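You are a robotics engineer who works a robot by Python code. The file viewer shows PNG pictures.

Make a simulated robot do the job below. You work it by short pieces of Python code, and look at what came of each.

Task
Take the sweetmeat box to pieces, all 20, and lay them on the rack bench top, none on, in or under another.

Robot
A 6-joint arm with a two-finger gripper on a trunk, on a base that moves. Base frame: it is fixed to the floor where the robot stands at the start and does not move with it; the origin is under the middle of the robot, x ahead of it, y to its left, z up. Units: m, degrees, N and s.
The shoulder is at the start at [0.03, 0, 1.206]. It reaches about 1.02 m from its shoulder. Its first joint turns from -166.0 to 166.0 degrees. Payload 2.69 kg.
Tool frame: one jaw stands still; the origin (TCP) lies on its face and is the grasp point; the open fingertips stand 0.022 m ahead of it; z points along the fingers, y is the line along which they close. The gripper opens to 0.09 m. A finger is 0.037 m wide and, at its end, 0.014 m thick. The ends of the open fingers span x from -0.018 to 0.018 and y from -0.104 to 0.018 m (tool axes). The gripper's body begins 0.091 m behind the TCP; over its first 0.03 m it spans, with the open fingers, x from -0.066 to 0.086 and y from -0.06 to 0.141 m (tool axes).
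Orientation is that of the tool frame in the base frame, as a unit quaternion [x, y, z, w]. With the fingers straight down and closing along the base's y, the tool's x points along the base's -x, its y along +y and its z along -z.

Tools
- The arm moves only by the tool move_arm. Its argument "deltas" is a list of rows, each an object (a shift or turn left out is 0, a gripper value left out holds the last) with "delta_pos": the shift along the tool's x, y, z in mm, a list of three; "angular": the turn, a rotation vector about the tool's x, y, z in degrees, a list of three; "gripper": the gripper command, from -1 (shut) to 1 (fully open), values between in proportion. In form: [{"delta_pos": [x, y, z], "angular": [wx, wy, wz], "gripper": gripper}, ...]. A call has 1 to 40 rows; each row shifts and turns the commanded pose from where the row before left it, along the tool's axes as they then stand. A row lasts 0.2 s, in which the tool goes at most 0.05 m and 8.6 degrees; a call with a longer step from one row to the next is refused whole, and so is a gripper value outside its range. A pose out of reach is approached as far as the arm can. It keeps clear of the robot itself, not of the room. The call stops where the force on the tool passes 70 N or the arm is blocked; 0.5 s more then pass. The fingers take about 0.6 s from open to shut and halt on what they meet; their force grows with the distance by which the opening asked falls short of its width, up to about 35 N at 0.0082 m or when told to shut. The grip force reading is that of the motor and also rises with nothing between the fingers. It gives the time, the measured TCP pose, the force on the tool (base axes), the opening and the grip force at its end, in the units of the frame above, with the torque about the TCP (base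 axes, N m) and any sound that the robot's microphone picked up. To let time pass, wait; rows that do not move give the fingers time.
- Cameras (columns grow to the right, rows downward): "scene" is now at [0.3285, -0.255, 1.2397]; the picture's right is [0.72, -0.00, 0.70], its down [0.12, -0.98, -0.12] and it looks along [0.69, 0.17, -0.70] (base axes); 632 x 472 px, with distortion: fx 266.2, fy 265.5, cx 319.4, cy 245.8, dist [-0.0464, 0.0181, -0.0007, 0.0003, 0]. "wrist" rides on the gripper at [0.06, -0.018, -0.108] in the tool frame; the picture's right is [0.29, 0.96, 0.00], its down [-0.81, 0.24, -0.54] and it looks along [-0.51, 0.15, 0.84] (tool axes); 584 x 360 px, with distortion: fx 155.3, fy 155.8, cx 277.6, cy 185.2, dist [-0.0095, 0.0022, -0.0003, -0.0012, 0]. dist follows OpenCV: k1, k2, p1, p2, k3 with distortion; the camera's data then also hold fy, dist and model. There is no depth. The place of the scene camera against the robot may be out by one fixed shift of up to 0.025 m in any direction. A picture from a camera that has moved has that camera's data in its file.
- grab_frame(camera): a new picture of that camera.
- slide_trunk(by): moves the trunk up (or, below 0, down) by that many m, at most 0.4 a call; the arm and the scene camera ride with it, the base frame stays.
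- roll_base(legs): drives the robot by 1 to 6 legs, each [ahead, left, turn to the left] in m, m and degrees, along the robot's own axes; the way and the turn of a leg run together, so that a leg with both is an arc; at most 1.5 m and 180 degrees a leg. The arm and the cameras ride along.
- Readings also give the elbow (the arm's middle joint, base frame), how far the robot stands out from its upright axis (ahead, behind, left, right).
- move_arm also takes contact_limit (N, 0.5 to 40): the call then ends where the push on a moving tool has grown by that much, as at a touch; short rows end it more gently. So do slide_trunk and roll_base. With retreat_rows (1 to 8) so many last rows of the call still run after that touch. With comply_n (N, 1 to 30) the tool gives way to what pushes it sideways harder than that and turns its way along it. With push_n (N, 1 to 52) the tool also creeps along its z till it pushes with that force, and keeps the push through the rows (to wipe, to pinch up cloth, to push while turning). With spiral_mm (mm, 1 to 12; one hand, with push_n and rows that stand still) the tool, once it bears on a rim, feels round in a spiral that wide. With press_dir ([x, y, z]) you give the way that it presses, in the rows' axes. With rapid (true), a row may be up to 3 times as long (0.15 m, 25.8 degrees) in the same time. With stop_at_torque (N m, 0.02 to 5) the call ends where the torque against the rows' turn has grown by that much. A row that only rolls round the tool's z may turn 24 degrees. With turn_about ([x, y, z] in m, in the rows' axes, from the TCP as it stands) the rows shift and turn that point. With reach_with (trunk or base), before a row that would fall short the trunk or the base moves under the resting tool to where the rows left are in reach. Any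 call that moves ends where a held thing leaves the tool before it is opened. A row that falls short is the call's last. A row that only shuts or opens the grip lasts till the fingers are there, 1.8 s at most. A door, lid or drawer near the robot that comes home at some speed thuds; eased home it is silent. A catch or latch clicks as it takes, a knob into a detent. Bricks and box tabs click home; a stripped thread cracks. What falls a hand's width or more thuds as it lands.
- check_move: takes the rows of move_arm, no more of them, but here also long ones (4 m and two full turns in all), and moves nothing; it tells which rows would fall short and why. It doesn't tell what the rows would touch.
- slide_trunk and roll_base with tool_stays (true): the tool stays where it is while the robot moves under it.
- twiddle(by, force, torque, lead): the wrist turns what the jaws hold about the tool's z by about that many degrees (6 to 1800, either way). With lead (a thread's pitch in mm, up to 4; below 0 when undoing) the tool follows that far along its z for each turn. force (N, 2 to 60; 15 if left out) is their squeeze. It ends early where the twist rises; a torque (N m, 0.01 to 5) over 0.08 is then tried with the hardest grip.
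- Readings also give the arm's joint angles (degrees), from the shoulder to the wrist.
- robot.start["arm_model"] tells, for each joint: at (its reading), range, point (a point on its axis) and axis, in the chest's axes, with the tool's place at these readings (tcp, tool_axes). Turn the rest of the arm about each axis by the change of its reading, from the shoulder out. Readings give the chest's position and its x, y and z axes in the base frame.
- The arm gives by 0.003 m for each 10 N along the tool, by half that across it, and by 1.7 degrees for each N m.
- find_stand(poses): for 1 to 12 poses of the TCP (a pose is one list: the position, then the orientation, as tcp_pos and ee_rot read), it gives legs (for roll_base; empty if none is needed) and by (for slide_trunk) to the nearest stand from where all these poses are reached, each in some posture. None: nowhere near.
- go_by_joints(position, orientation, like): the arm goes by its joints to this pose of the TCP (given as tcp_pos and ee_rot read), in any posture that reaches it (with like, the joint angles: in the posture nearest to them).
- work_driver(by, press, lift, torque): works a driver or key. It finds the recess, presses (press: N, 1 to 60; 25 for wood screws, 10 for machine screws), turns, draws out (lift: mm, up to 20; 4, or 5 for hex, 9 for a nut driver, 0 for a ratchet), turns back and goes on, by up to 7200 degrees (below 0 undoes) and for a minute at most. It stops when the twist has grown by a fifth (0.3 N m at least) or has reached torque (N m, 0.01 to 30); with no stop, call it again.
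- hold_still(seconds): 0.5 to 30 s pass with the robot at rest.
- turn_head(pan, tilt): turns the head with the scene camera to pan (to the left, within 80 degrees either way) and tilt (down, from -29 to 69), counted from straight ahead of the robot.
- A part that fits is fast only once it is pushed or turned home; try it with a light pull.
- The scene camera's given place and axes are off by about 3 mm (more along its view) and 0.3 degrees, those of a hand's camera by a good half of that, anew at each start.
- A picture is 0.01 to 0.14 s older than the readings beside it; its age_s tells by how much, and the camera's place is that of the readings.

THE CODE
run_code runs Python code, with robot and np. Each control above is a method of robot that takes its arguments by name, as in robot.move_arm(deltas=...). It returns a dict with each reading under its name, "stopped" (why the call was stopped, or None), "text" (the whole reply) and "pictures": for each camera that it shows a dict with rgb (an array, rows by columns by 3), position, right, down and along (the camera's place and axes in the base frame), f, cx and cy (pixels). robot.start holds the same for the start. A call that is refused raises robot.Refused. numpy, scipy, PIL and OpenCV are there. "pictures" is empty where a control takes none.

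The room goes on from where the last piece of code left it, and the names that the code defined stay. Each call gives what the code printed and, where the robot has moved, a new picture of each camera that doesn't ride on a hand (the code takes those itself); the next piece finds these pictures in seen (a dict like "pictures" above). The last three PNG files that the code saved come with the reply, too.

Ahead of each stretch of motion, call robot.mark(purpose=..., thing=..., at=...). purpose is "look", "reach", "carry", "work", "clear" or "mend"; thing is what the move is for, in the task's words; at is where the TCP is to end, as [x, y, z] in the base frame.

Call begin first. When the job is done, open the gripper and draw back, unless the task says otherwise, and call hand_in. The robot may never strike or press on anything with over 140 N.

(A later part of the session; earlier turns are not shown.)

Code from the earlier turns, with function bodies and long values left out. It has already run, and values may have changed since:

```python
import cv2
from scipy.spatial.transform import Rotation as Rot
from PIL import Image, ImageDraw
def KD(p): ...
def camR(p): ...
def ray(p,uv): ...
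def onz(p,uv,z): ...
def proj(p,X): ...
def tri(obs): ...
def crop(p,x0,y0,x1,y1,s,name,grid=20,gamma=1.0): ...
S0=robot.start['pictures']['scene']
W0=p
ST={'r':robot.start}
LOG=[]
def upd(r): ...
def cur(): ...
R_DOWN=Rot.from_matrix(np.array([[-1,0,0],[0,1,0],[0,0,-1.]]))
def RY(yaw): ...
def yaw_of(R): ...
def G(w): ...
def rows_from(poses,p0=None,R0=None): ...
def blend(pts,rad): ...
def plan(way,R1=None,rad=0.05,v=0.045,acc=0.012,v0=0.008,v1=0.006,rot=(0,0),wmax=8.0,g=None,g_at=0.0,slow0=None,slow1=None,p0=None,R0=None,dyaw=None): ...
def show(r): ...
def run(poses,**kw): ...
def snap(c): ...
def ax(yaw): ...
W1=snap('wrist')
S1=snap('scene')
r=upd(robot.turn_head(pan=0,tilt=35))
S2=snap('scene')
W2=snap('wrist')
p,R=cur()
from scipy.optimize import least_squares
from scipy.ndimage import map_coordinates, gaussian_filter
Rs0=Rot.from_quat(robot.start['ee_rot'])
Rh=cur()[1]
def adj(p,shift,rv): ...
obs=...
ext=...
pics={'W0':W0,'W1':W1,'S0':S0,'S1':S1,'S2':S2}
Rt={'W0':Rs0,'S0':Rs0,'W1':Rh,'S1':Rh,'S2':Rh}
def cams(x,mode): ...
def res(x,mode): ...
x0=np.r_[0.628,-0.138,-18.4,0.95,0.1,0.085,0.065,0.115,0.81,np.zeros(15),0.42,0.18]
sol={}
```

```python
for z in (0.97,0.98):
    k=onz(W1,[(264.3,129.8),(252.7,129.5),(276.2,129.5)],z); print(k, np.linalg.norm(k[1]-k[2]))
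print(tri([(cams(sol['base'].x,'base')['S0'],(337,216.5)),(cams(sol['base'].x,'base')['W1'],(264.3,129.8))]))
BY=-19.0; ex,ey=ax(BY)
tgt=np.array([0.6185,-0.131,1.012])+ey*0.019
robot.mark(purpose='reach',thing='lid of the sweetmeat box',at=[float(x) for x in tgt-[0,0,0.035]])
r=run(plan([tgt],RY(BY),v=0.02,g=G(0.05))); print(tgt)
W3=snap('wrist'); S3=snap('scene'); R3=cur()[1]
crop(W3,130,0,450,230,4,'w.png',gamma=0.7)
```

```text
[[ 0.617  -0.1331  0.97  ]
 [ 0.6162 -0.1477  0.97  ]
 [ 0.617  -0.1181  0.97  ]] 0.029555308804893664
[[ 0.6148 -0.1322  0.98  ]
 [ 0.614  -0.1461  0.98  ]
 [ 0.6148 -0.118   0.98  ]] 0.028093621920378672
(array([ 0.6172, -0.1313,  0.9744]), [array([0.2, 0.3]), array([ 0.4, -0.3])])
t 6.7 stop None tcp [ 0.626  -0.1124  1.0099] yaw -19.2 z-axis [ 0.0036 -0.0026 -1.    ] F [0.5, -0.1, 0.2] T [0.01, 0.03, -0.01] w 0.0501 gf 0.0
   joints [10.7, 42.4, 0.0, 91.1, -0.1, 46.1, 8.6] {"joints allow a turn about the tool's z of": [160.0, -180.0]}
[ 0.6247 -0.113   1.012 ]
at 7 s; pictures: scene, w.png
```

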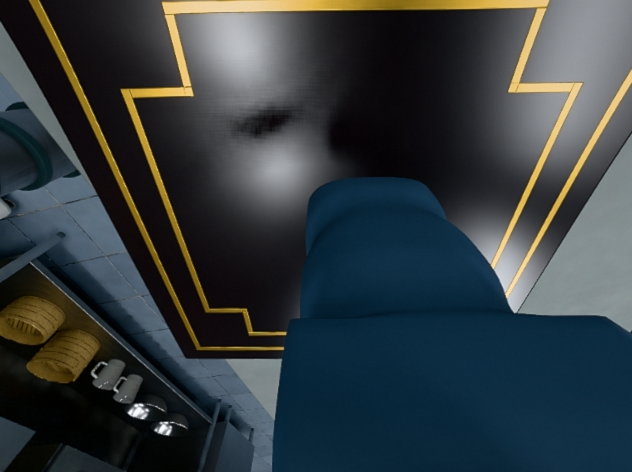

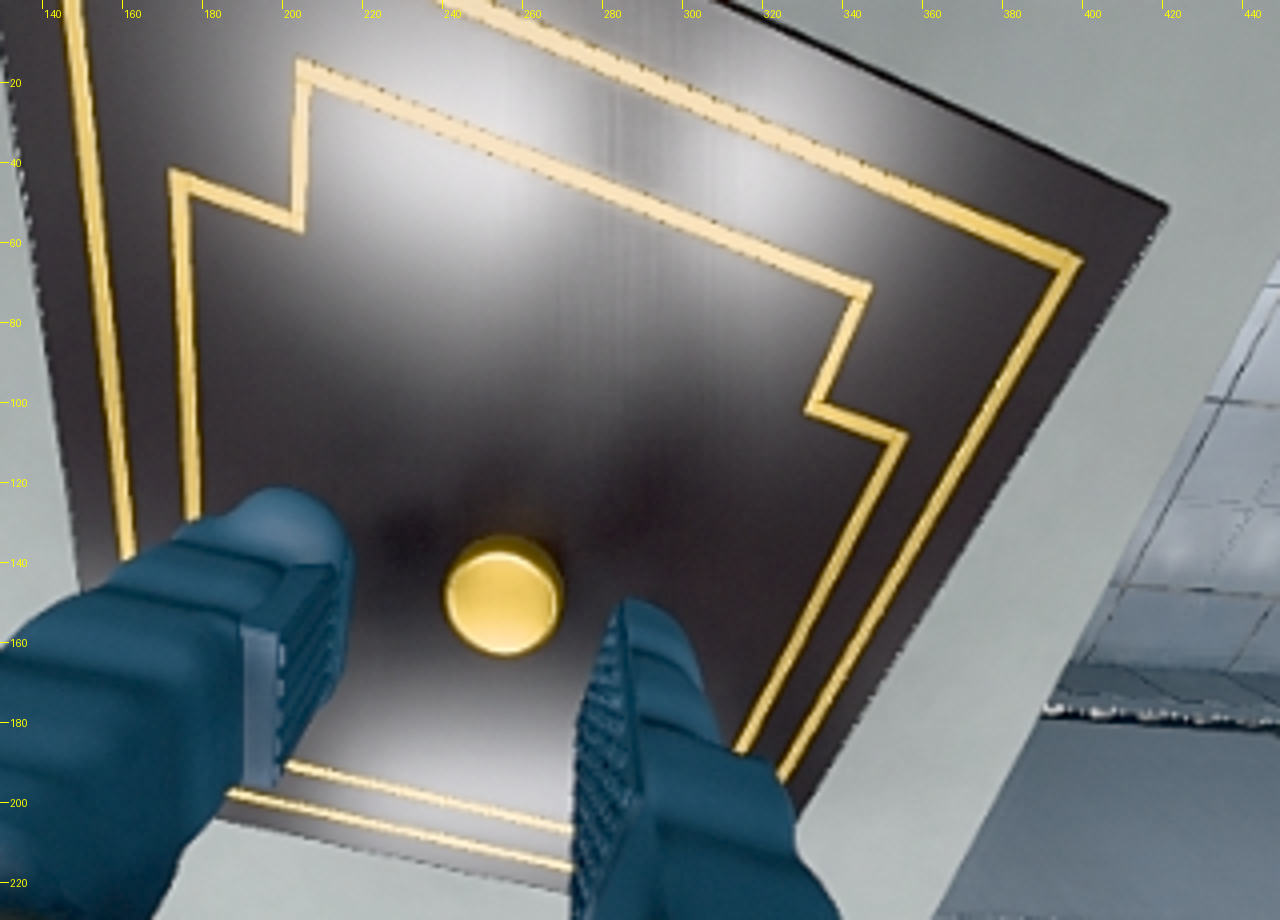

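```python
pics.update({'W3':W3,'S3':S3}); Rt.update({'W3':R3,'S3':R3})
obs['W3']=[('-a','a',397.5,65.3),('-b','c',345,72),('-c','c',332.7,101.2),('-c','b',354.5,108.8),('-b','-c',205,16.7),('-c','-c',203.7,55),('-c','-b',174,44)]
obs['S3']=[('-c','c',187,92),('-b','c',127,93),('c','c',514,88),('b','c',576,87),('-b','-c',207,310),('-c','-c',245,310),('-c','-b',250,333),('-a','-a',197,348)]
ext['W3']=[('h','-h','h',421.2,52)]; ext['S3']=[]
def segs(a,b,c):
    o=[(-a,-a),(a,-a),(a,a),(-a,a)]; i=[(-b,-c),(-c,-c),(-c,-b),(c,-b),(c,-c),(b,-c),(b,c),(c,c),(c,b),(-c,b),(-c,c),(-b,c)]
    return np.array([(o[k],o[(k+1)%4]) for k in range(4)]+[(i[k],i[(k+1)%12]) for k in range(12)])
def L3(x,si,t):
    cx,cy,yw,z,a,b,c=x[:7]; ex,ey=ax(yw); S=segs(a,b,c)[si]; q=S[:,0]+(S[:,1]-S[:,0])*t[:,None]
    return np.array([cx,cy,z])+q[:,:1]*ex+q[:,1:]*ey
def samples(x,mode):
    C=cams(x,mode); out={}
    S=segs(*x[4:7])
    si=[];tt=[]
    for k,s in enumerate(S):
        Ls=np.linalg.norm(s[1]-s[0]); t=np.arange(0.006,Ls-0.005,0.006)/Ls; si+=[k]*len(t); tt+=list(t)
    si=np.array(si); tt=np.array(tt)
    for k,p in pics.items():
        if k=='W0': continue
        im=p['rgb'].astype(float); Y=im[...,0]*.6+im[...,1]*.4
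        X=L3(x,si,tt); uv=proj(C[k],X); uv2=proj(C[k],L3(x,si,tt+0.01)); d=uv2-uv; d/=np.linalg.norm(d,axis=1,keepdims=True); n=np.c_[-d[:,1],d[:,0]]
        dist=np.linalg.norm(X-C[k]['position'],axis=1); keep=[]
        for j in range(len(si)):
            w=0.0035*p['f']/dist[j]+2.5; o=np.arange(-w,w+.01,0.25); q=uv[j]+o[:,None]*n[j]
            if q.min()<1 or q[:,0].max()>im.shape[1]-2 or q[:,1].max()>im.shape[0]-2 or (X[j]-C[k]['position'])@C[k]['along']<0.02: continue
            pr=map_coordinates(Y,[q[:,1],q[:,0]],order=1); m=pr.argmax(); col=im[int(round(q[m,1])),int(round(q[m,0]))]
            bg=max(pr[0],pr[-1])
            if col[0]-col[2]<40 or pr[m]-bg<50 or abs(pr[0]-pr[-1])>25: continue
            wt=np.clip(pr-(bg+0.3*(pr[m]-bg)),0,None); cc=(wt*o).sum()/wt.sum()
            keep.append((si[j],tt[j],*(uv[j]+cc*n[j]),*n[j]))
        out[k]=np.array(keep)
    return out
def res2(x,mode,SM):
    C=cams(x[:26],mode); e=[]; 
    for i,(k,a) in enumerate(SM.items()):
        d=x[26+6*i:32+6*i]; c=adj(C[k],d[:3],d[3:])
        e+=list(((proj(c,L3(x,a[:,0].astype(int),a[:,1]))-a[:,2:4])*a[:,4:6]).sum(1)/0.3)+list(d[:3]/0.0003)+list(d[3:]/0.07)
    return np.r_[e,res(x[:26],mode)[-21:],res(x[:26],mode)[:-21]*0.5]
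xs=np.r_[[.001]*2,.1,[.001]*9,[.1]*3,[.001]*3,[.1]*3,[.001]*5]
for mode in ('base','tool'):
    s=least_squares(res,sol[mode].x[:26],args=(mode,),x_scale=xs,loss='soft_l1')
    SM=samples(s.x,mode); print({k:len(v) for k,v in SM.items()})
    s=least_squares(res2,np.r_[s.x,np.zeros(6*len(SM))],args=(mode,SM),x_scale=np.r_[xs,([.001]*3+[.1]*3)*len(SM)],loss='soft_l1'); sol[mode]=s
    sd=np.sqrt(np.diag(np.linalg.inv(s.jac.T@s.jac)))
    print(mode,'cost',round(s.cost,1),len(s.fun)); print(s.x[:26]); print(sd[:26])
    C=cams(s.x,mode)
    print('knob',tri([(C['S0'],(337,216.5)),(C['W1'],(264.3,129.8)),(C['W3'],(255.2,150))]))
```

```text
{'W1': 113, 'S0': 172, 'S1': 10, 'S2': 126, 'W3': 115, 'S3': 96}
base cost 50.6 817
[  0.6161  -0.1332 -18.9426   0.9542   0.0987   0.0817   0.0586   0.1124   0.8263  -0.0126   0.0091   0.0043  -0.317   -0.2505   0.2866  -0.0001
   0.0002   0.0001  -0.0624   0.0332  -0.2085   0.001    0.0012   0.006    0.41     0.1605]
[0.0017 0.0017 0.055  0.0018 0.0002 0.0002 0.0001 0.0004 0.0035 0.0021 0.0029 0.002  0.0404 0.0538 0.0511 0.0017 0.0017 0.0017 0.0806 0.0874 0.0922
 0.0019 0.0022 0.0003 0.0022 0.004 ]
knob (array([ 0.6163, -0.1331,  0.975 ]), [array([0.3, 0.3]), array([-0.1, -0. ]), array([ 0.7, -0.5])])
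{'W1': 119, 'S0': 177, 'S1': 11, 'S2': 131, 'W3': 117, 'S3': 101}
tool cost 57.6 841
[  0.6219  -0.1338 -18.9268   0.9551   0.0994   0.0822   0.059    0.1132   0.8269   0.0084   0.0049  -0.0082  -0.2903  -0.2725   0.2717  -0.0004
   0.006    0.0013  -0.0645   0.0324  -0.2355   0.0003  -0.0011   0.0069   0.4143   0.1615]
[0.0017 0.0017 0.0554 0.0031 0.0002 0.0001 0.0001 0.0004 0.0043 0.003  0.0026 0.0031 0.0428 0.0566 0.0525 0.0017 0.0026 0.0023 0.079  0.087  0.0924
 0.0022 0.0023 0.0006 0.0024 0.0041]
knob (array([ 0.6222, -0.1338,  0.9761]), [array([0.3, 0.3]), array([-0.2,  0. ]), array([ 0.7, -0.5])])
at 7 s; pictures: none, as the robot has not moved
```

```python
XS=sol['base'].x.copy()
def fixS(p): return adj(p,XS[9:12]+camR(p)@XS[21:24],XS[12:15])
def fixW(p): return adj(p,camR(p)@XS[15:18],XS[18:21])
p3,R3=cur()
def tooldraw(pic,pts,p,R,x0,y0,x1,y1,s,name,gamma=0.5):
    im=crop(pic,x0,y0,x1,y1,s,name,gamma=gamma); d=ImageDraw.Draw(im)
    for poly in pts:
        uv=proj(pic,p+R.apply(np.array(poly))); q=[((u-x0+.5)*s,(v-y0+.5)*s) for u,v in uv]; d.line(q+q[:1],fill=(255,0,0))
    im.save(name)
def rect(y,z0,z1,xx=0.018): return [(-xx,y,z0),(xx,y,z0),(xx,y,z1),(-xx,y,z1)]
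tooldraw(fixW(W3),[rect(0,0,0.022),rect(0,-0.02,0),rect(-0.05,0,0.022),rect(-0.05,-0.02,0),[(0.018,0,0.022),(0.018,0.014,0.022)],[(0.018,-0.05,0.022),(0.018,-0.064,0.022)]],p3,R3,140,100,360,260,5,'w.png')
tooldraw(fixS(S3),[[(-0.018,0,0.022),(0.018,0,0.022),(0.018,0.014,0.022),(-0.018,0.014,0.022)]],p3,R3,260,140,520,340,4,'s.png')
```

```text
at 7 s; pictures: w.png, s.png
```

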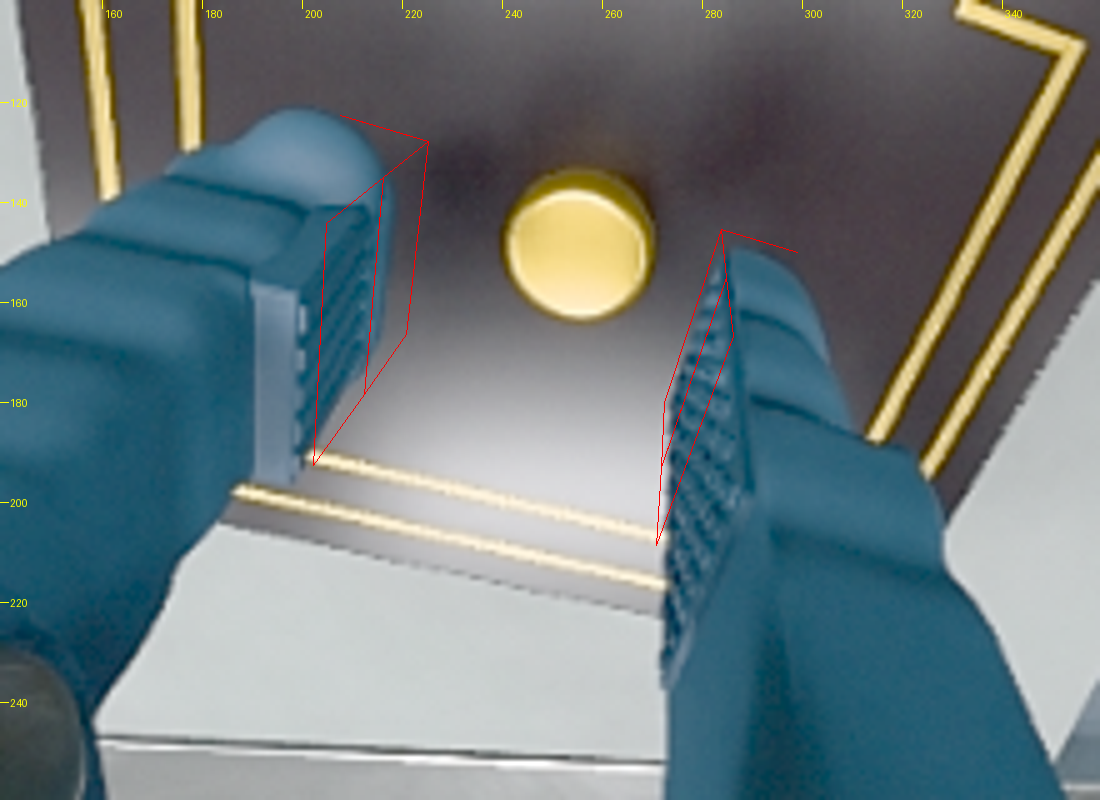

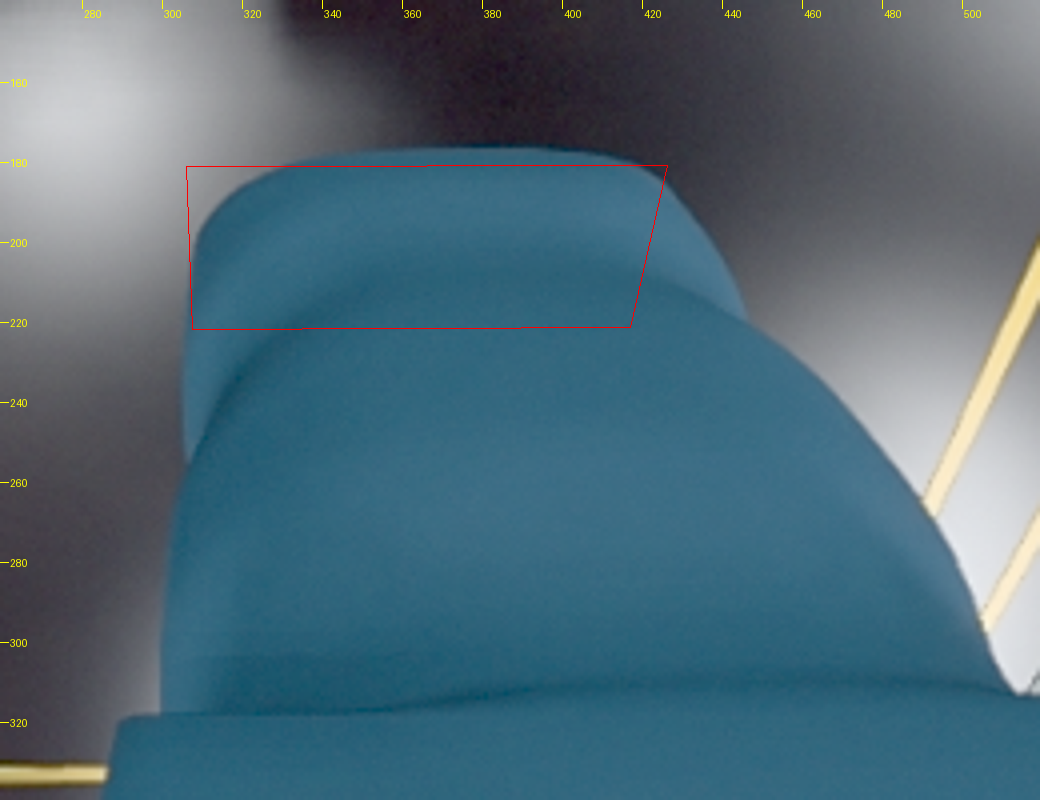

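```python
BY=-18.95; ex,ey=ax(BY)
knob=np.array([0.6163,-0.1332,0.980])
tgt=knob+ey*0.0162
robot.mark(purpose='reach',thing='lid of the sweetmeat box',at=[float(x) for x in tgt])
r=run(plan([tgt+[0,0,0.018],tgt],RY(BY),rad=0.01,v=0.01,v0=0.005,v1=0.004),contact_limit=6); print(tgt, (cur()[0]-tgt)*1000)
W4=snap('wrist')
crop(W4,140,100,360,260,5,'w.png',gamma=0.6)
```

```text
t 8.4 stop None tcp [ 0.623  -0.1184  0.9803] yaw -18.9 z-axis [-0.0056  0.003  -1.    ] F [-0.5, 0.2, 0.5] T [0.01, 0.02, 0.02] w 0.0501 gf 0.1
   joints [11.3, 45.1, 0.0, 91.4, 0.0, 43.6, 7.6] {"joints allow a turn about the tool's z of": [160.0, -180.0]}
[ 0.6216 -0.1179  0.98  ] [ 1.4392 -0.522   0.3   ]
at 8 s; pictures: scene, w.png
```

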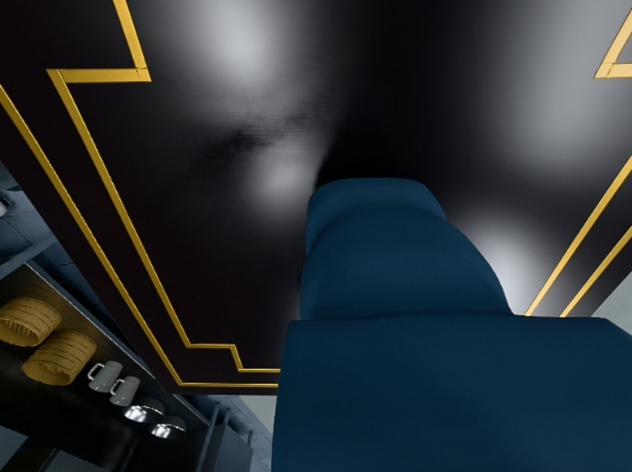

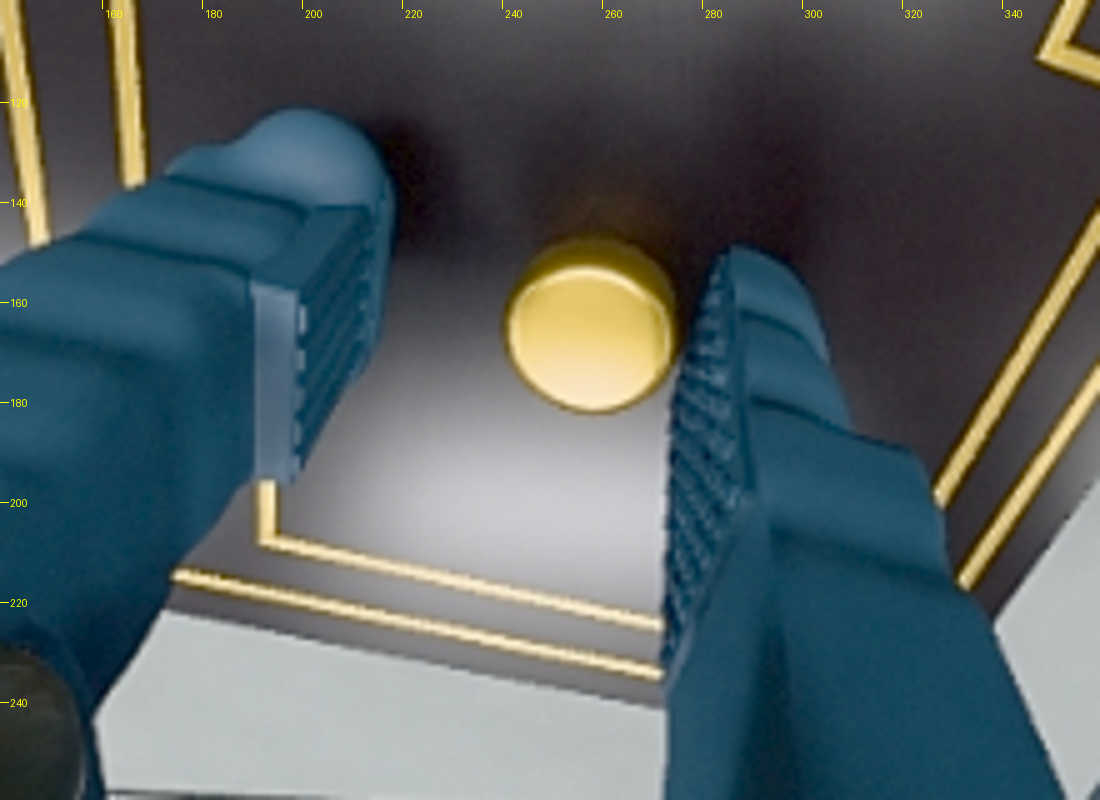

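```python
def comp(C,M,T):
    d=M[1].inv().apply(T[0]-M[0]); return (C[0]+C[1].apply(d), C[1]*(M[1].inv()*T[1]))
M0=(np.array(robot.start['tcp_pos']),Rs0); T1=(np.array([0.628,-0.138,1.06])+ax(-18.4)[1]*0.02,RY(-18.4))
M1=(np.array([0.6318,-0.1175,1.0633]),Rh); T2=(np.array([0.6185,-0.131,1.012])+ax(-19)[1]*0.019,RY(-19))
M2=(p3,R3); T3=(tgt,RY(BY)); M3=cur()
for C0 in ((M0[0],R_DOWN),M0):
    C1=comp(C0,M0,T1); C2=comp(C1,M1,T2); C3=comp(C2,M2,T3)
    for C,M,T in ((C1,M1,T1),(C2,M2,T2),(C3,M3,T3)):
        print('persist',(M[0]-C[0])*1000,np.degrees((M[1]*C[1].inv()).as_rotvec()),' reset',(M[0]-T[0])*1000,np.degrees((M[1]*T[1].inv()).as_rotvec()))
r=upd(robot.move_arm(deltas=[{'gripper':-1}])); show(r)
W5=snap('wrist')
crop(W5,140,100,360,260,5,'w.png',gamma=0.6)
```

```text
persist [-2.7034  1.7129  3.0757] [0.1144 0.1148 0.2104]  reset [-2.513   1.5225  3.3   ] [0.     0.     0.2104]
persist [-1.5082  2.4245  0.9987] [-0.0366 -0.0923 -0.0156]  reset [ 1.3142  0.6351 -2.1   ] [-0.1508 -0.2071 -0.2261]
persist [-0.0224  1.8846  1.295 ] [0.1331 0.2281 0.0474]  reset [ 1.4392 -0.522   0.3   ] [0.1697 0.3204 0.063 ]
persist [-2.513   1.5225  3.3   ] [0.     0.     0.2104]  reset [-2.513   1.5225  3.3   ] [0.     0.     0.2104]
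persist [-1.2152  2.1315  1.2   ] [-0.1512 -0.2068 -0.0157]  reset [ 1.3142  0.6351 -2.1   ] [-0.1508 -0.2071 -0.2261]
persist [0.3304 1.5319 1.4981] [0.0185 0.1135 0.0475]  reset [ 1.4392 -0.522   0.3   ] [0.1697 0.3204 0.063 ]
t 9.4 stop None tcp [ 0.6234 -0.1191  0.9792] yaw -18.9 z-axis [ 0.0007  0.0039 -1.    ] F [-2.3, -2.0, 0.4] T [0.13, -0.01, 0.03] w 0.0265 gf 34.6
   joints [11.4, 45.0, 0.0, 91.7, 0.3, 43.1, 7.2] {'mean force': [-0.87, -0.93, 0.36], "joints allow a turn about the tool's z of": [160.0, -180.0]}
at 9 s; pictures: scene, w.png
```

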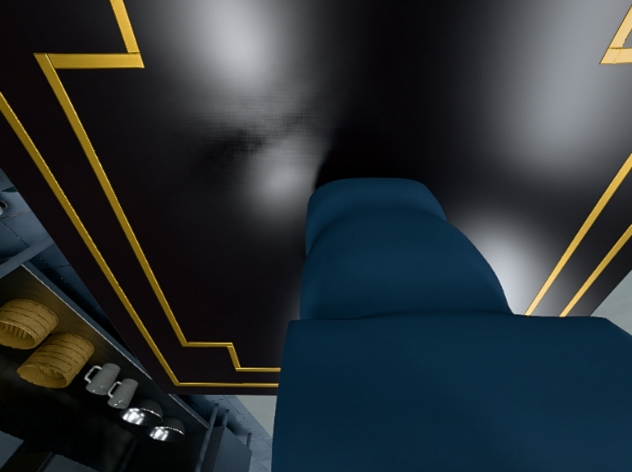

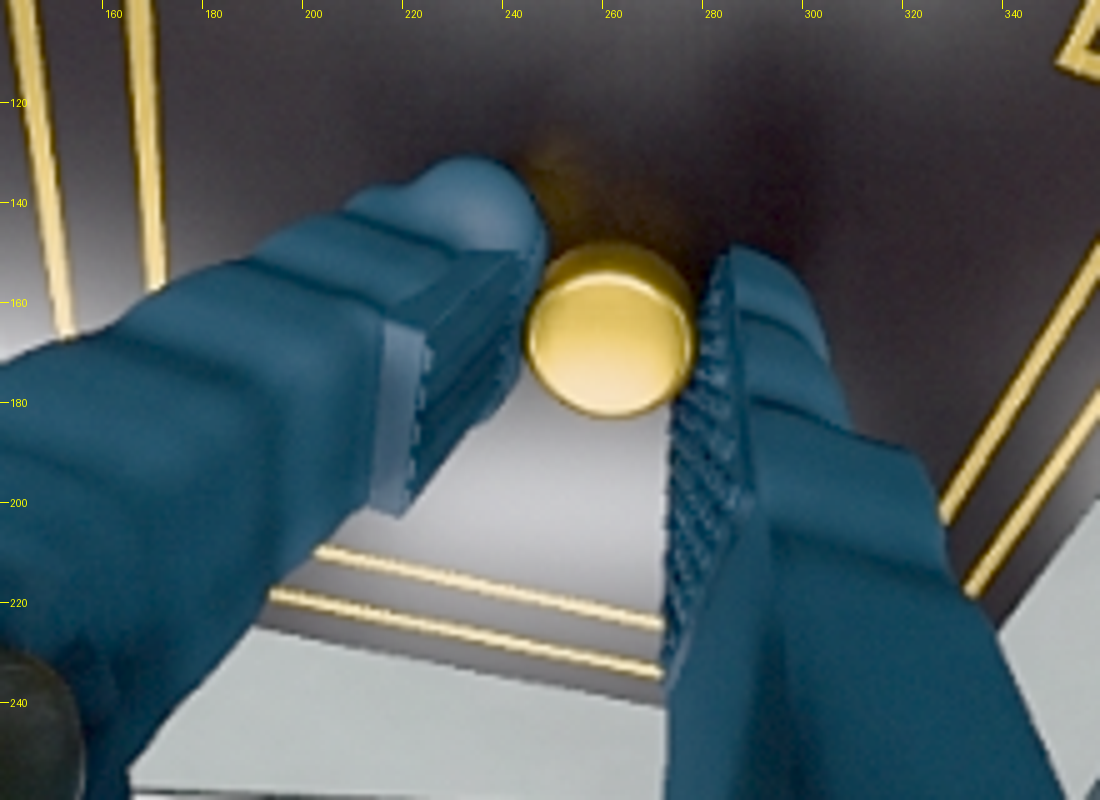

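```python
ZB=0.826
def topview(p,z,x0,x1,y0,y1,res,yaw=0,c=(0,0)):
    """image with +x up and +y left, in a frame turned by yaw about c"""
    xs_=np.arange(x1,x0,-res); ys_=np.arange(y1,y0,-res); X,Y=np.meshgrid(xs_,ys_,indexing='ij')
    ex,ey=ax(yaw); P=np.array([c[0],c[1],z])+X[...,None]*ex+Y[...,None]*ey
    Pc=(P.reshape(-1,3)-p['position'])@camR(p); K,D=KD(p)
    zc=np.maximum(Pc[:,2],1e-6); a=Pc[:,0]/zc; b=Pc[:,1]/zc; r2=a*a+b*b; f=1+D[0]*r2+D[1]*r2*r2
    u=K[0,0]*(a*f+2*D[2]*a*b+D[3]*(r2+2*a*a))+K[0,2]; v=K[1,1]*(b*f+D[2]*(r2+2*b*b)+2*D[3]*a*b)+K[1,2]
    bad=(Pc[:,2]<0.01)|(r2>6); u[bad]=-10; v[bad]=-10
    return cv2.remap(p['rgb'],u.reshape(X.shape).astype('f4'),v.reshape(X.shape).astype('f4'),cv2.INTER_CUBIC)
def gridimg(a,x0,x1,y0,y1,res,step=0.1,gamma=1.0,full=False):
    im=Image.fromarray((255*(a/255.)**gamma).astype('u1')); d=ImageDraw.Draw(im)
    for x in np.arange(np.ceil(x0/step)*step,x1,step):
        Y=(x1-x)/res; d.line([(0,Y),(im.size[0] if full else 10,Y)],fill=(255,255,0)); d.text((12,Y-10),'%.2f'%x,fill=(255,255,0))
    for y in np.arange(np.ceil(y0/step)*step,y1,step):
        X=(y1-y)/res; d.line([(X,0),(X,im.size[1] if full else 10)],fill=(255,255,0)); d.text((X+2,12),'%.2f'%y,fill=(255,255,0))
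    return im
B=(0.15,1.15,-1.25,0.3,0.0015)
gridimg(topview(fixW(W0),ZB,*B),*B,full=True).save('a.png')
gridimg(topview(fixS(S0),ZB,*B),*B,full=True).save('b.png')
gridimg(topview(fixW(W1),ZB,*B),*B,full=True).save('c.png')
print(onz(fixW(W0),[(406.6,205.5),(0,38),(0,118),(32,178),(160,248),(270,273)],ZB))
print(onz(fixS(S0),[(181.5,38),(388,180),(386,471),(65,471)],ZB))
```

```text
[[ 0.4076  0.1528  0.826 ]
 [ 0.2835 -0.9854  0.826 ]
 [ 0.475  -1.0851  0.826 ]
 [ 0.6696 -1.1022  0.826 ]
 [ 0.9384 -0.7375  0.826 ]
 [ 0.993  -0.2062  0.826 ]]
[[ 0.4103  0.1618  0.826 ]
 [ 1.0237  0.098   0.826 ]
 [ 0.9503 -0.6956  0.826 ]
 [ 0.3424 -0.436   0.826 ]]
at 9 s; pictures: a.png, b.png, c.png
```

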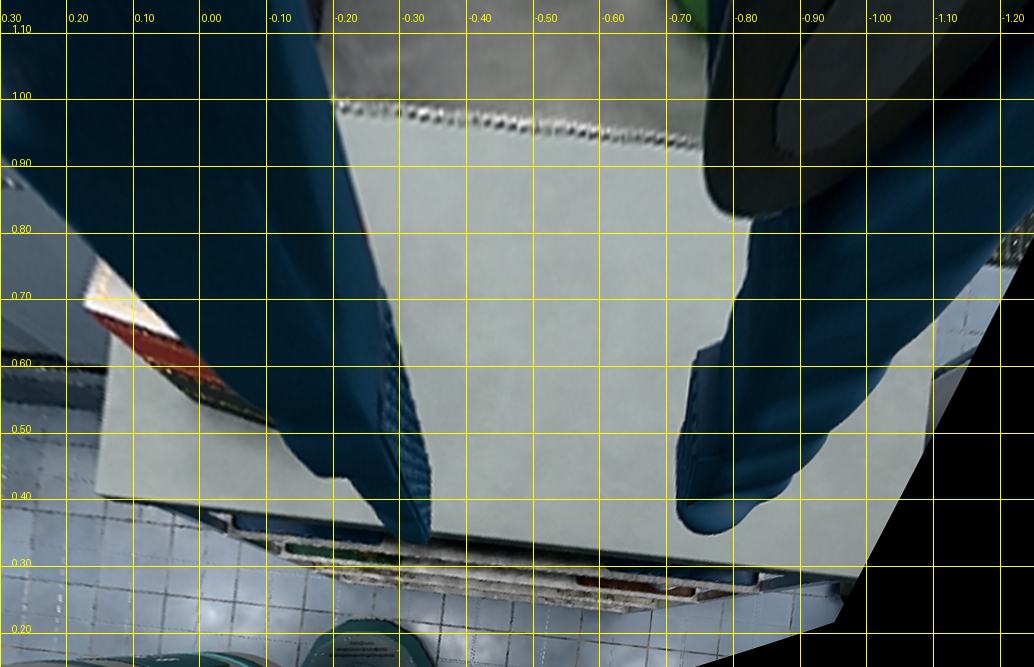

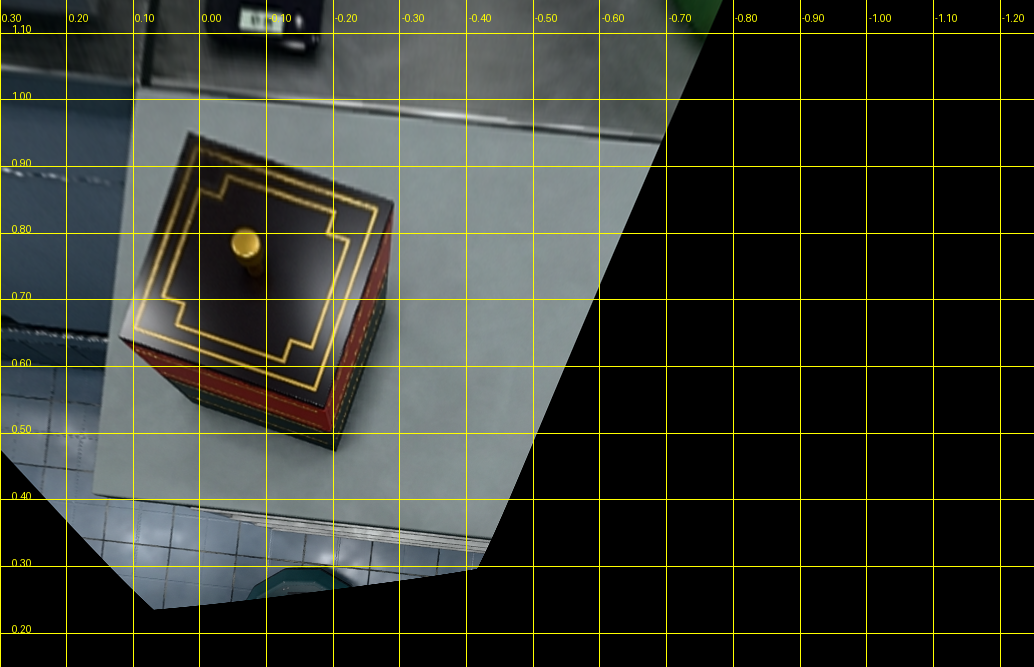

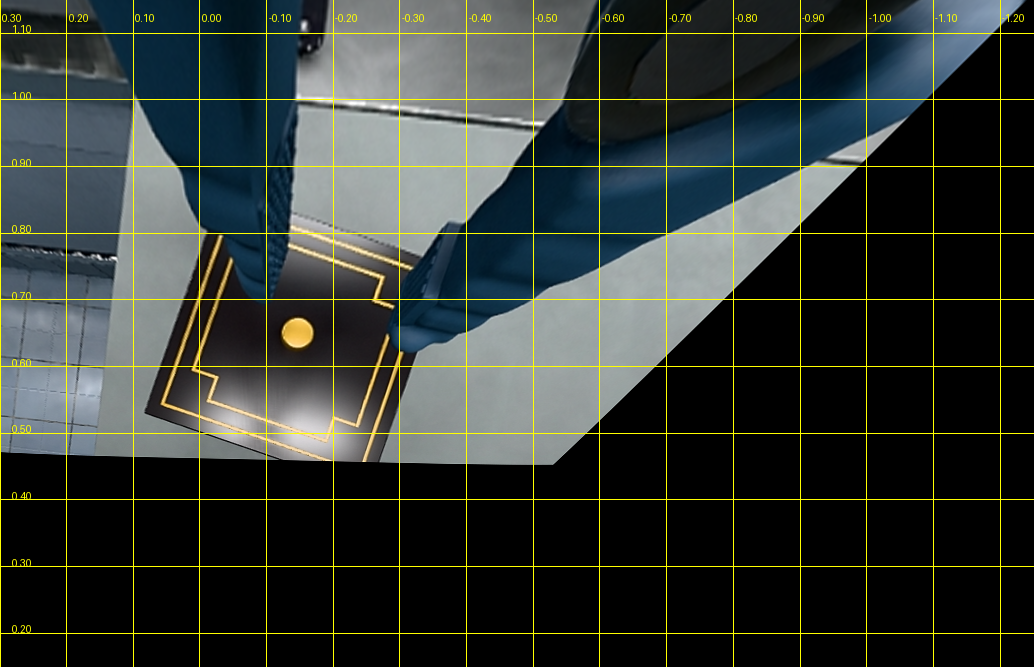

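```python
ST['C']=(C3[0]+np.array([-0.0005,0.0017,0.0013]),C3[1])
def cmd(): return ST['C']
def run(poses,free=True,quiet=False,**kw):
    rows=rows_from(poses,*cmd())
    Mb=cur(); Cb=cmd()
    for i in range(0,len(rows),40):
        r=upd(robot.move_arm(deltas=rows[i:i+40],**kw)); LOG.append(r['text'])
        if r['stopped']: break
    M=cur(); T=(np.array(poses[-1][0]),poses[-1][1])
    if r['stopped']: ST['C']=M
    else:
        Tr=comp(Mb,Cb,T)
        if not quiet: print('   err persist',np.round((M[0]-T[0])*1000,1),np.round(np.degrees((M[1]*T[1].inv()).as_rotvec()),2),'reset',np.round((M[0]-Tr[0])*1000,1),np.round(np.degrees((M[1]*Tr[1].inv()).as_rotvec()),2))
        k=0.5 if free else 0.0
        ST['C']=(T[0]+k*(M[0]-T[0]), Rot.from_rotvec(0.5*k*(M[1]*T[1].inv()).as_rotvec())*T[1])
    show(r); return r
def P(way,R1=None,**kw):
    p0,R0=cmd(); return plan(way,R1,p0=p0,R0=R0,**kw)
O=np.array([0.409,0.158,0]); VV,UU=ax(-6.3); UU=-UU
def UV(u,v,z=0): return O+UU*u+VV*v+np.array([0,0,z])
def toUV(p): d=np.array([p[0],p[1],0])-O; return np.array([d@UU,d@VV])
lidspot=UV(1.07,0.15,0.86)
robot.mark(purpose='carry',thing='lid of the sweetmeat box',at=[float(x) for x in lidspot])
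p0=cmd()[0]
r=run(P([p0+[0,0,0.07]],RY(BY),v=0.025,v0=0.003,acc=0.005))
W6=snap('wrist'); S6=snap('scene')
crop(W6,0,0,584,360,2,'w.png',gamma=0.6)
gridimg(topview(fixS(S3),ZB,*B),*B,full=True).save('b.png')
print(onz(fixW(W0),[(346,148),(330,138),(160,67),(178,70)],0.0))
crop(W0,60,30,420,220,3,'a.png',gamma=0.6)
```

```text
err persist [0.6 0.4 1.1] [ 0.11 -0.02  0.06] reset [-0.3  1.4  2. ] [0.04 0.23 0.02]
t 11.1 stop None tcp [ 0.6228 -0.1178  1.0512] yaw -18.9 z-axis [ 0.0003  0.002  -1.    ] F [-0.5, 0.0, -3.8] T [0.11, -0.03, 0.0] w 0.0265 gf 35.2
   joints [11.3, 38.9, 0.0, 90.4, 0.1, 50.6, 7.5] {"joints allow a turn about the tool's z of": [160.0, -180.0]}
[[ 0.4439  0.268   0.    ]
 [ 0.4083  0.1006  0.    ]
 [ 0.3158 -1.1739  0.    ]
 [ 0.2984 -1.0618  0.    ]]
at 11 s; pictures: scene, w.png, b.png, a.png
```

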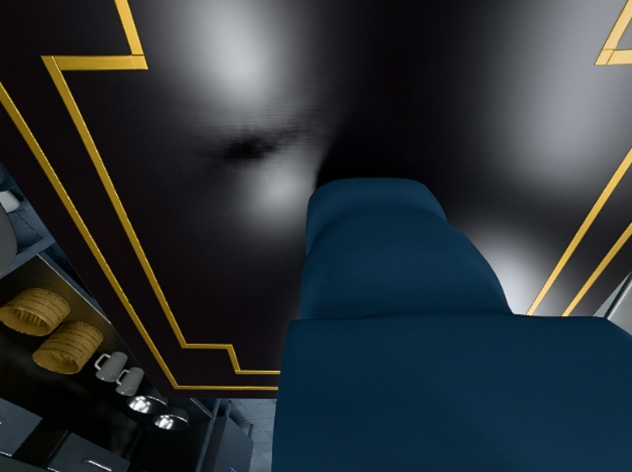

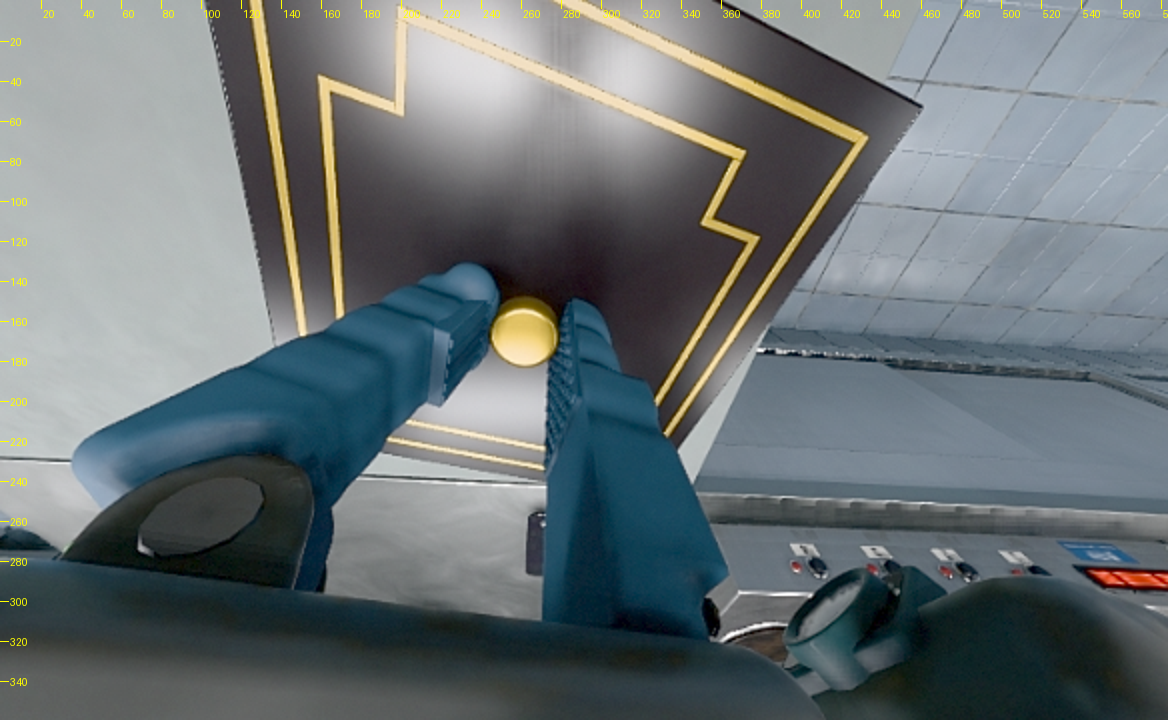

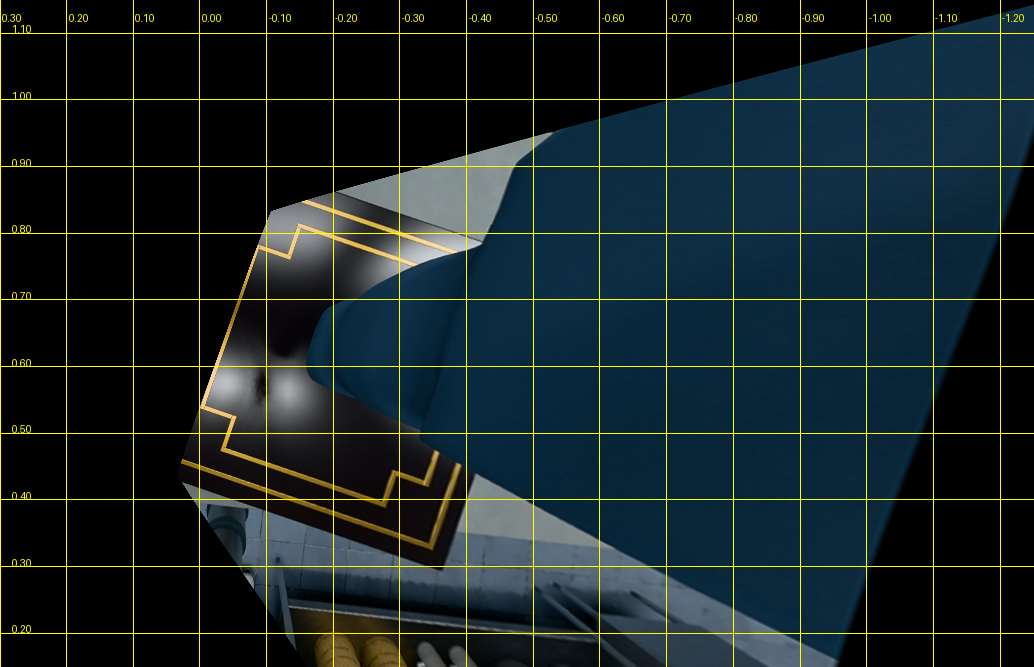

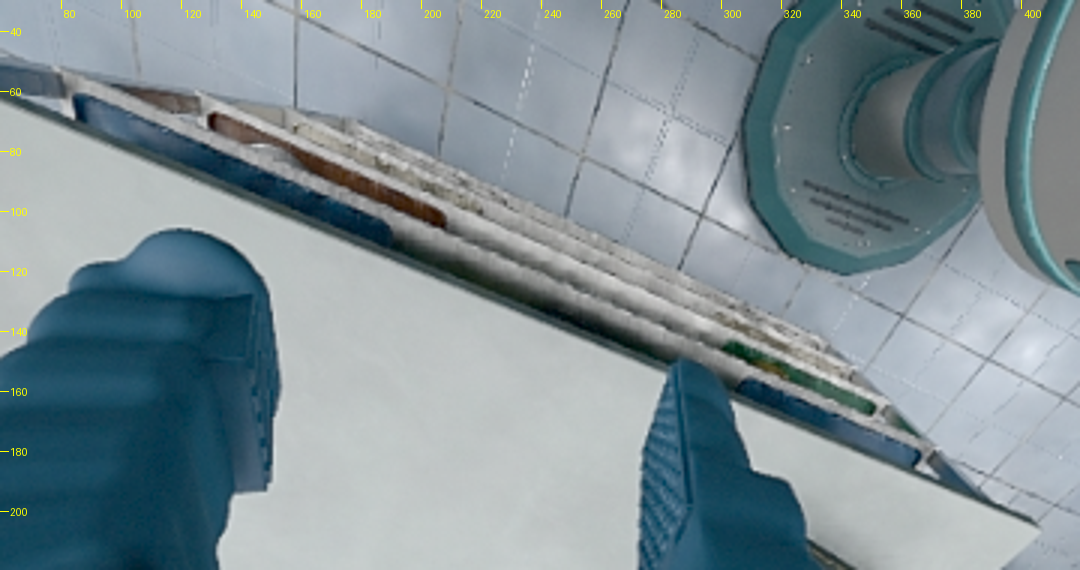

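```python
r=upd(robot.roll_base(legs=[[0.025,-0.355,0]])); print(r['text']); ST['C']=cur()
W7=snap('wrist'); S7=snap('scene')
crop(W7,0,0,584,360,2,'w.png',gamma=0.6)
gridimg(topview(fixW(W7),ZB,*B),*B,full=True).save('b.png')
```

```text
t: 13.6
tcp_pos: [0.6468, -0.4663, 1.05]
ee_rot: [0.165, 0.986, 0.001, 0.001]
wrist_force: [0.5, 0.1, -2.9]
torque: [0.03, -0.04, -0.03]
gripper_width: 0.0265
grip_force: 34.6
joint angles: [11.3, 38.9, 0.0, 90.3, 0.2, 50.7, 7.5]
elbow: [0.3335, -0.4014, 1.4971]
trunk travel left (down, up): [-0.275, 0.265]
robot x, y, heading: [0.0234, -0.3462, 0.1]
stands out: [0.694, 0.27, 0.27, 0.27]
chest position: [0.0283, -0.3474, 1.206]
chest axes: [[1.0, -0.0018, -0.0039], [0.0018, 1.0, 0.0009], [0.0039, -0.0009, 1.0]]
head pan, tilt: [0.0, 35.1]
at 14 s; pictures: scene, w.png, b.png
```

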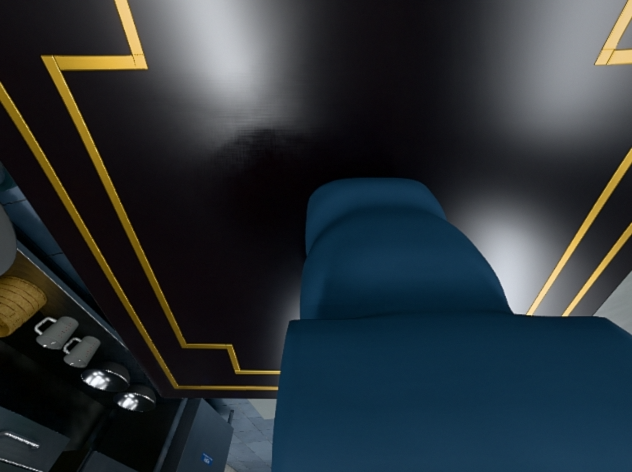

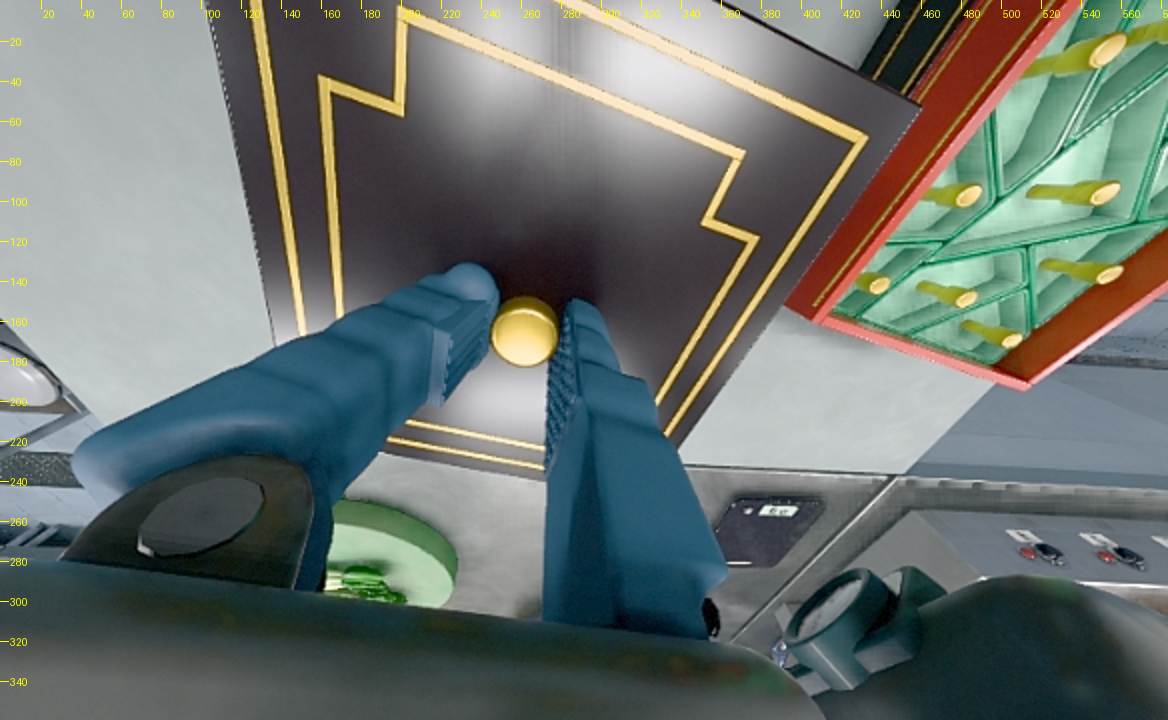

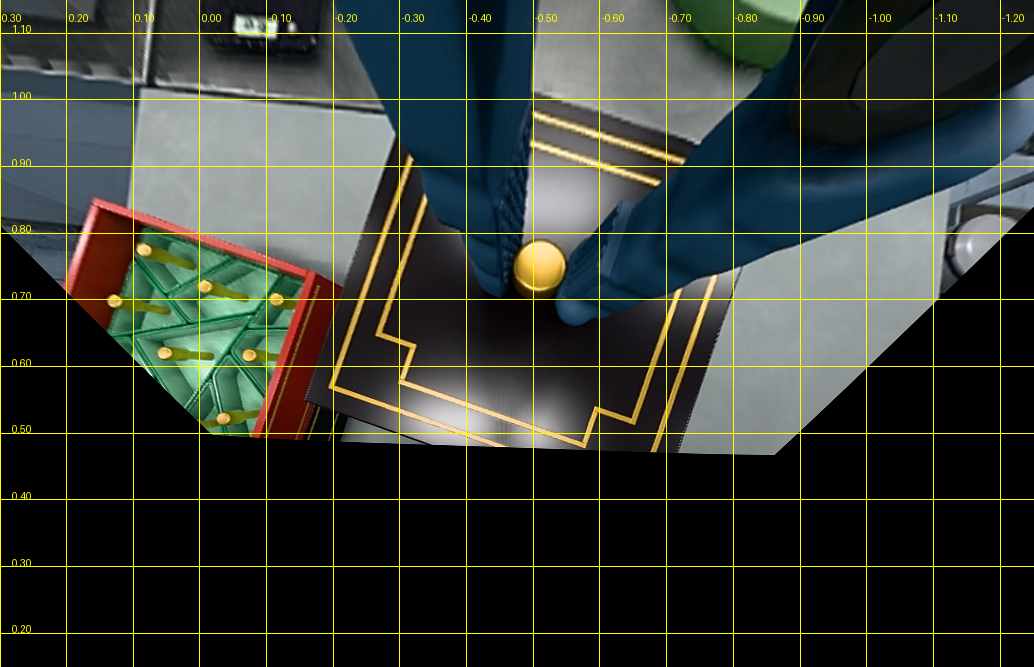

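```python
robot.mark(purpose='carry',thing='lid of the sweetmeat box',at=[float(x) for x in lidspot])
t1=UV(1.07,0.15,0.882)
ps=P([UV(1.07,0.15,1.0),t1],RY(-6.3),rad=[(0.2,0.08)],rot=(0,0.06),v=0.04,acc=0.009,v1=0.005)
print(robot.check_move(deltas=rows_from(ps,*cmd()))['text'])
r=run(ps)
W8=snap('wrist')
crop(W8,0,0,584,360,2,'w.png',gamma=0.6)
```

```text
every row is in reach
   err persist [0.  0.6 2.6] [-0.11  0.01 -0.35] reset [0.  0.6 2.6] [-0.11  0.01 -0.35]
t 17.7 stop None tcp [ 0.4407 -0.9214  0.8846] yaw -6.7 z-axis [-0.0001 -0.002  -1.    ] F [-0.1, -0.4, -4.2] T [0.04, -0.03, -0.01] w 0.0265 gf 35.5
   joints [55.9, 64.2, 0.0, 67.6, -0.1, 47.8, -49.4] {"joints allow a turn about the tool's z of": [220.0, -120.0]}
at 18 s; pictures: scene, w.png
```

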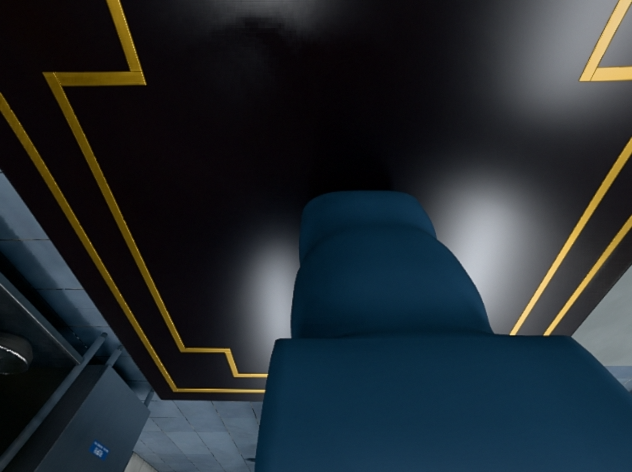

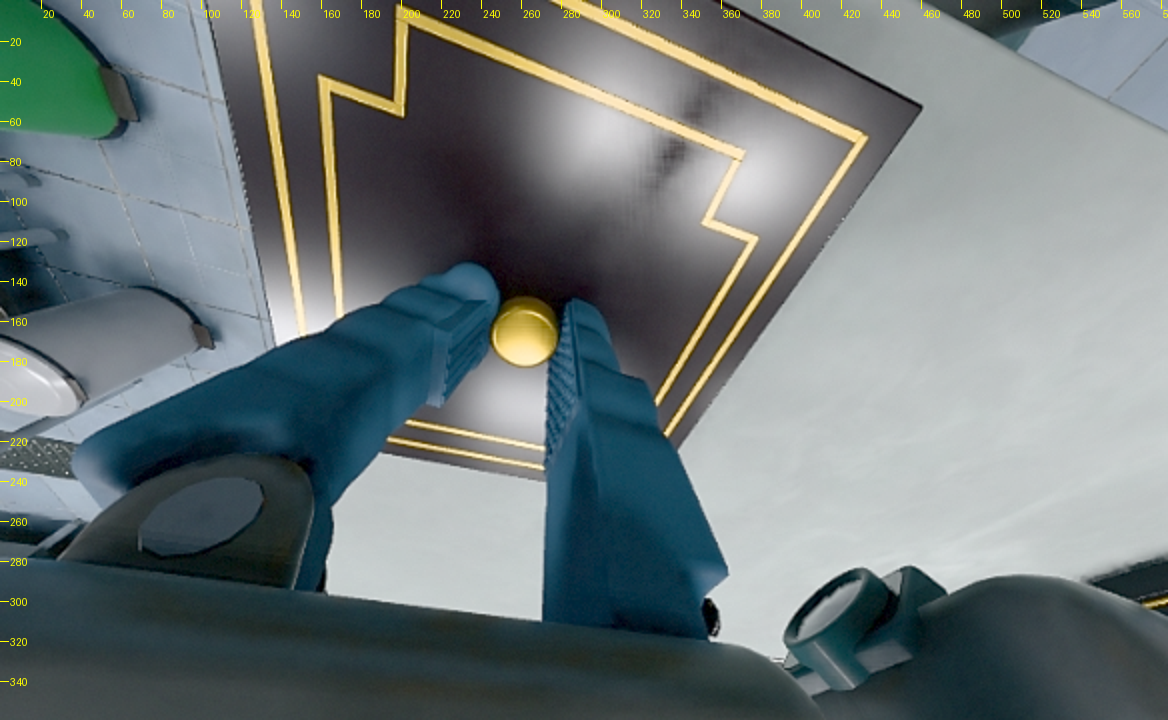

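```python
print([toUV(q) for q in onz(fixW(W8),[(473,0),(583,65)],ZB)])
print([toUV(q) for q in onz(fixW(W7),[(0,158),(42,205)],ZB)])
print('lid',toUV(cur()[0]-ax(-6.5)[1]*0.014))
p0=cmd()[0]
ps=[(p0-[0,0,0.0025*(i+1)],RY(-6.3),None) for i in range(14)]
r=run(ps,contact_limit=4)
print(r['text'])
W9=snap('wrist')
crop(W9,0,0,584,360,2,'w.png',gamma=0.6)
```

```text
[array([0.9641, 0.0003]), array([0.8381, 0.0029])]
[array([1.2239, 0.4301]), array([1.2327, 0.5698])]
lid [1.0834 0.1499]
t 20.3 stop stopped in row 11: the force on the tool changed by as much as was asked; the commanded pose now lies on the row's line, as far along as the tool got tcp [ 0.4398 -0.9218  0.8634] yaw -6.1 z-axis [ 0.0002  0.004  -1.    ] F [0.0, 0.2, -2.2] T [0.19, -0.04, -0.02] w 0.0265 gf 34.8
   joints [56.1, 66.7, 0.0, 66.2, 0.2, 47.1, -50.2] {"joints allow a turn about the tool's z of": [220.0, -120.0], 'stopped in row 11': "the force on the tool changed by as much as was asked; the commanded pose now lies on the row's line, as far along as the tool got"}
t: 20.3
tcp_pos: [0.4398, -0.9218, 0.8634]
ee_rot: [0.053, 0.999, 0.002, 0.0]
wrist_force: [0.0, 0.2, -2.2]
torque: [0.19, -0.04, -0.02]
gripper_width: 0.0265
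grip_force: 34.8
joint angles: [56.1, 66.7, 0.0, 66.2, 0.2, 47.1, -50.2]
elbow: [0.2709, -0.6689, 1.3278]
joints allow a turn about the tool's z of: [220.0, -120.0]
trunk travel left (down, up): [-0.275, 0.265]
robot x, y, heading: [0.0234, -0.346, 0.1]
stands out: [0.478, 0.27, 0.27, 0.638]
chest position: [0.0268, -0.3515, 1.2059]
chest axes: [[1.0, -0.0016, -0.0027], [0.0016, 1.0, 0.0035], [0.0027, -0.0035, 1.0]]
head pan, tilt: [0.0, 35.1]
stopped in row 11: the force on the tool changed by as much as was asked; the commanded pose now lies on the row's line, as far along as the tool got
at 20 s; pictures: scene, w.png
```

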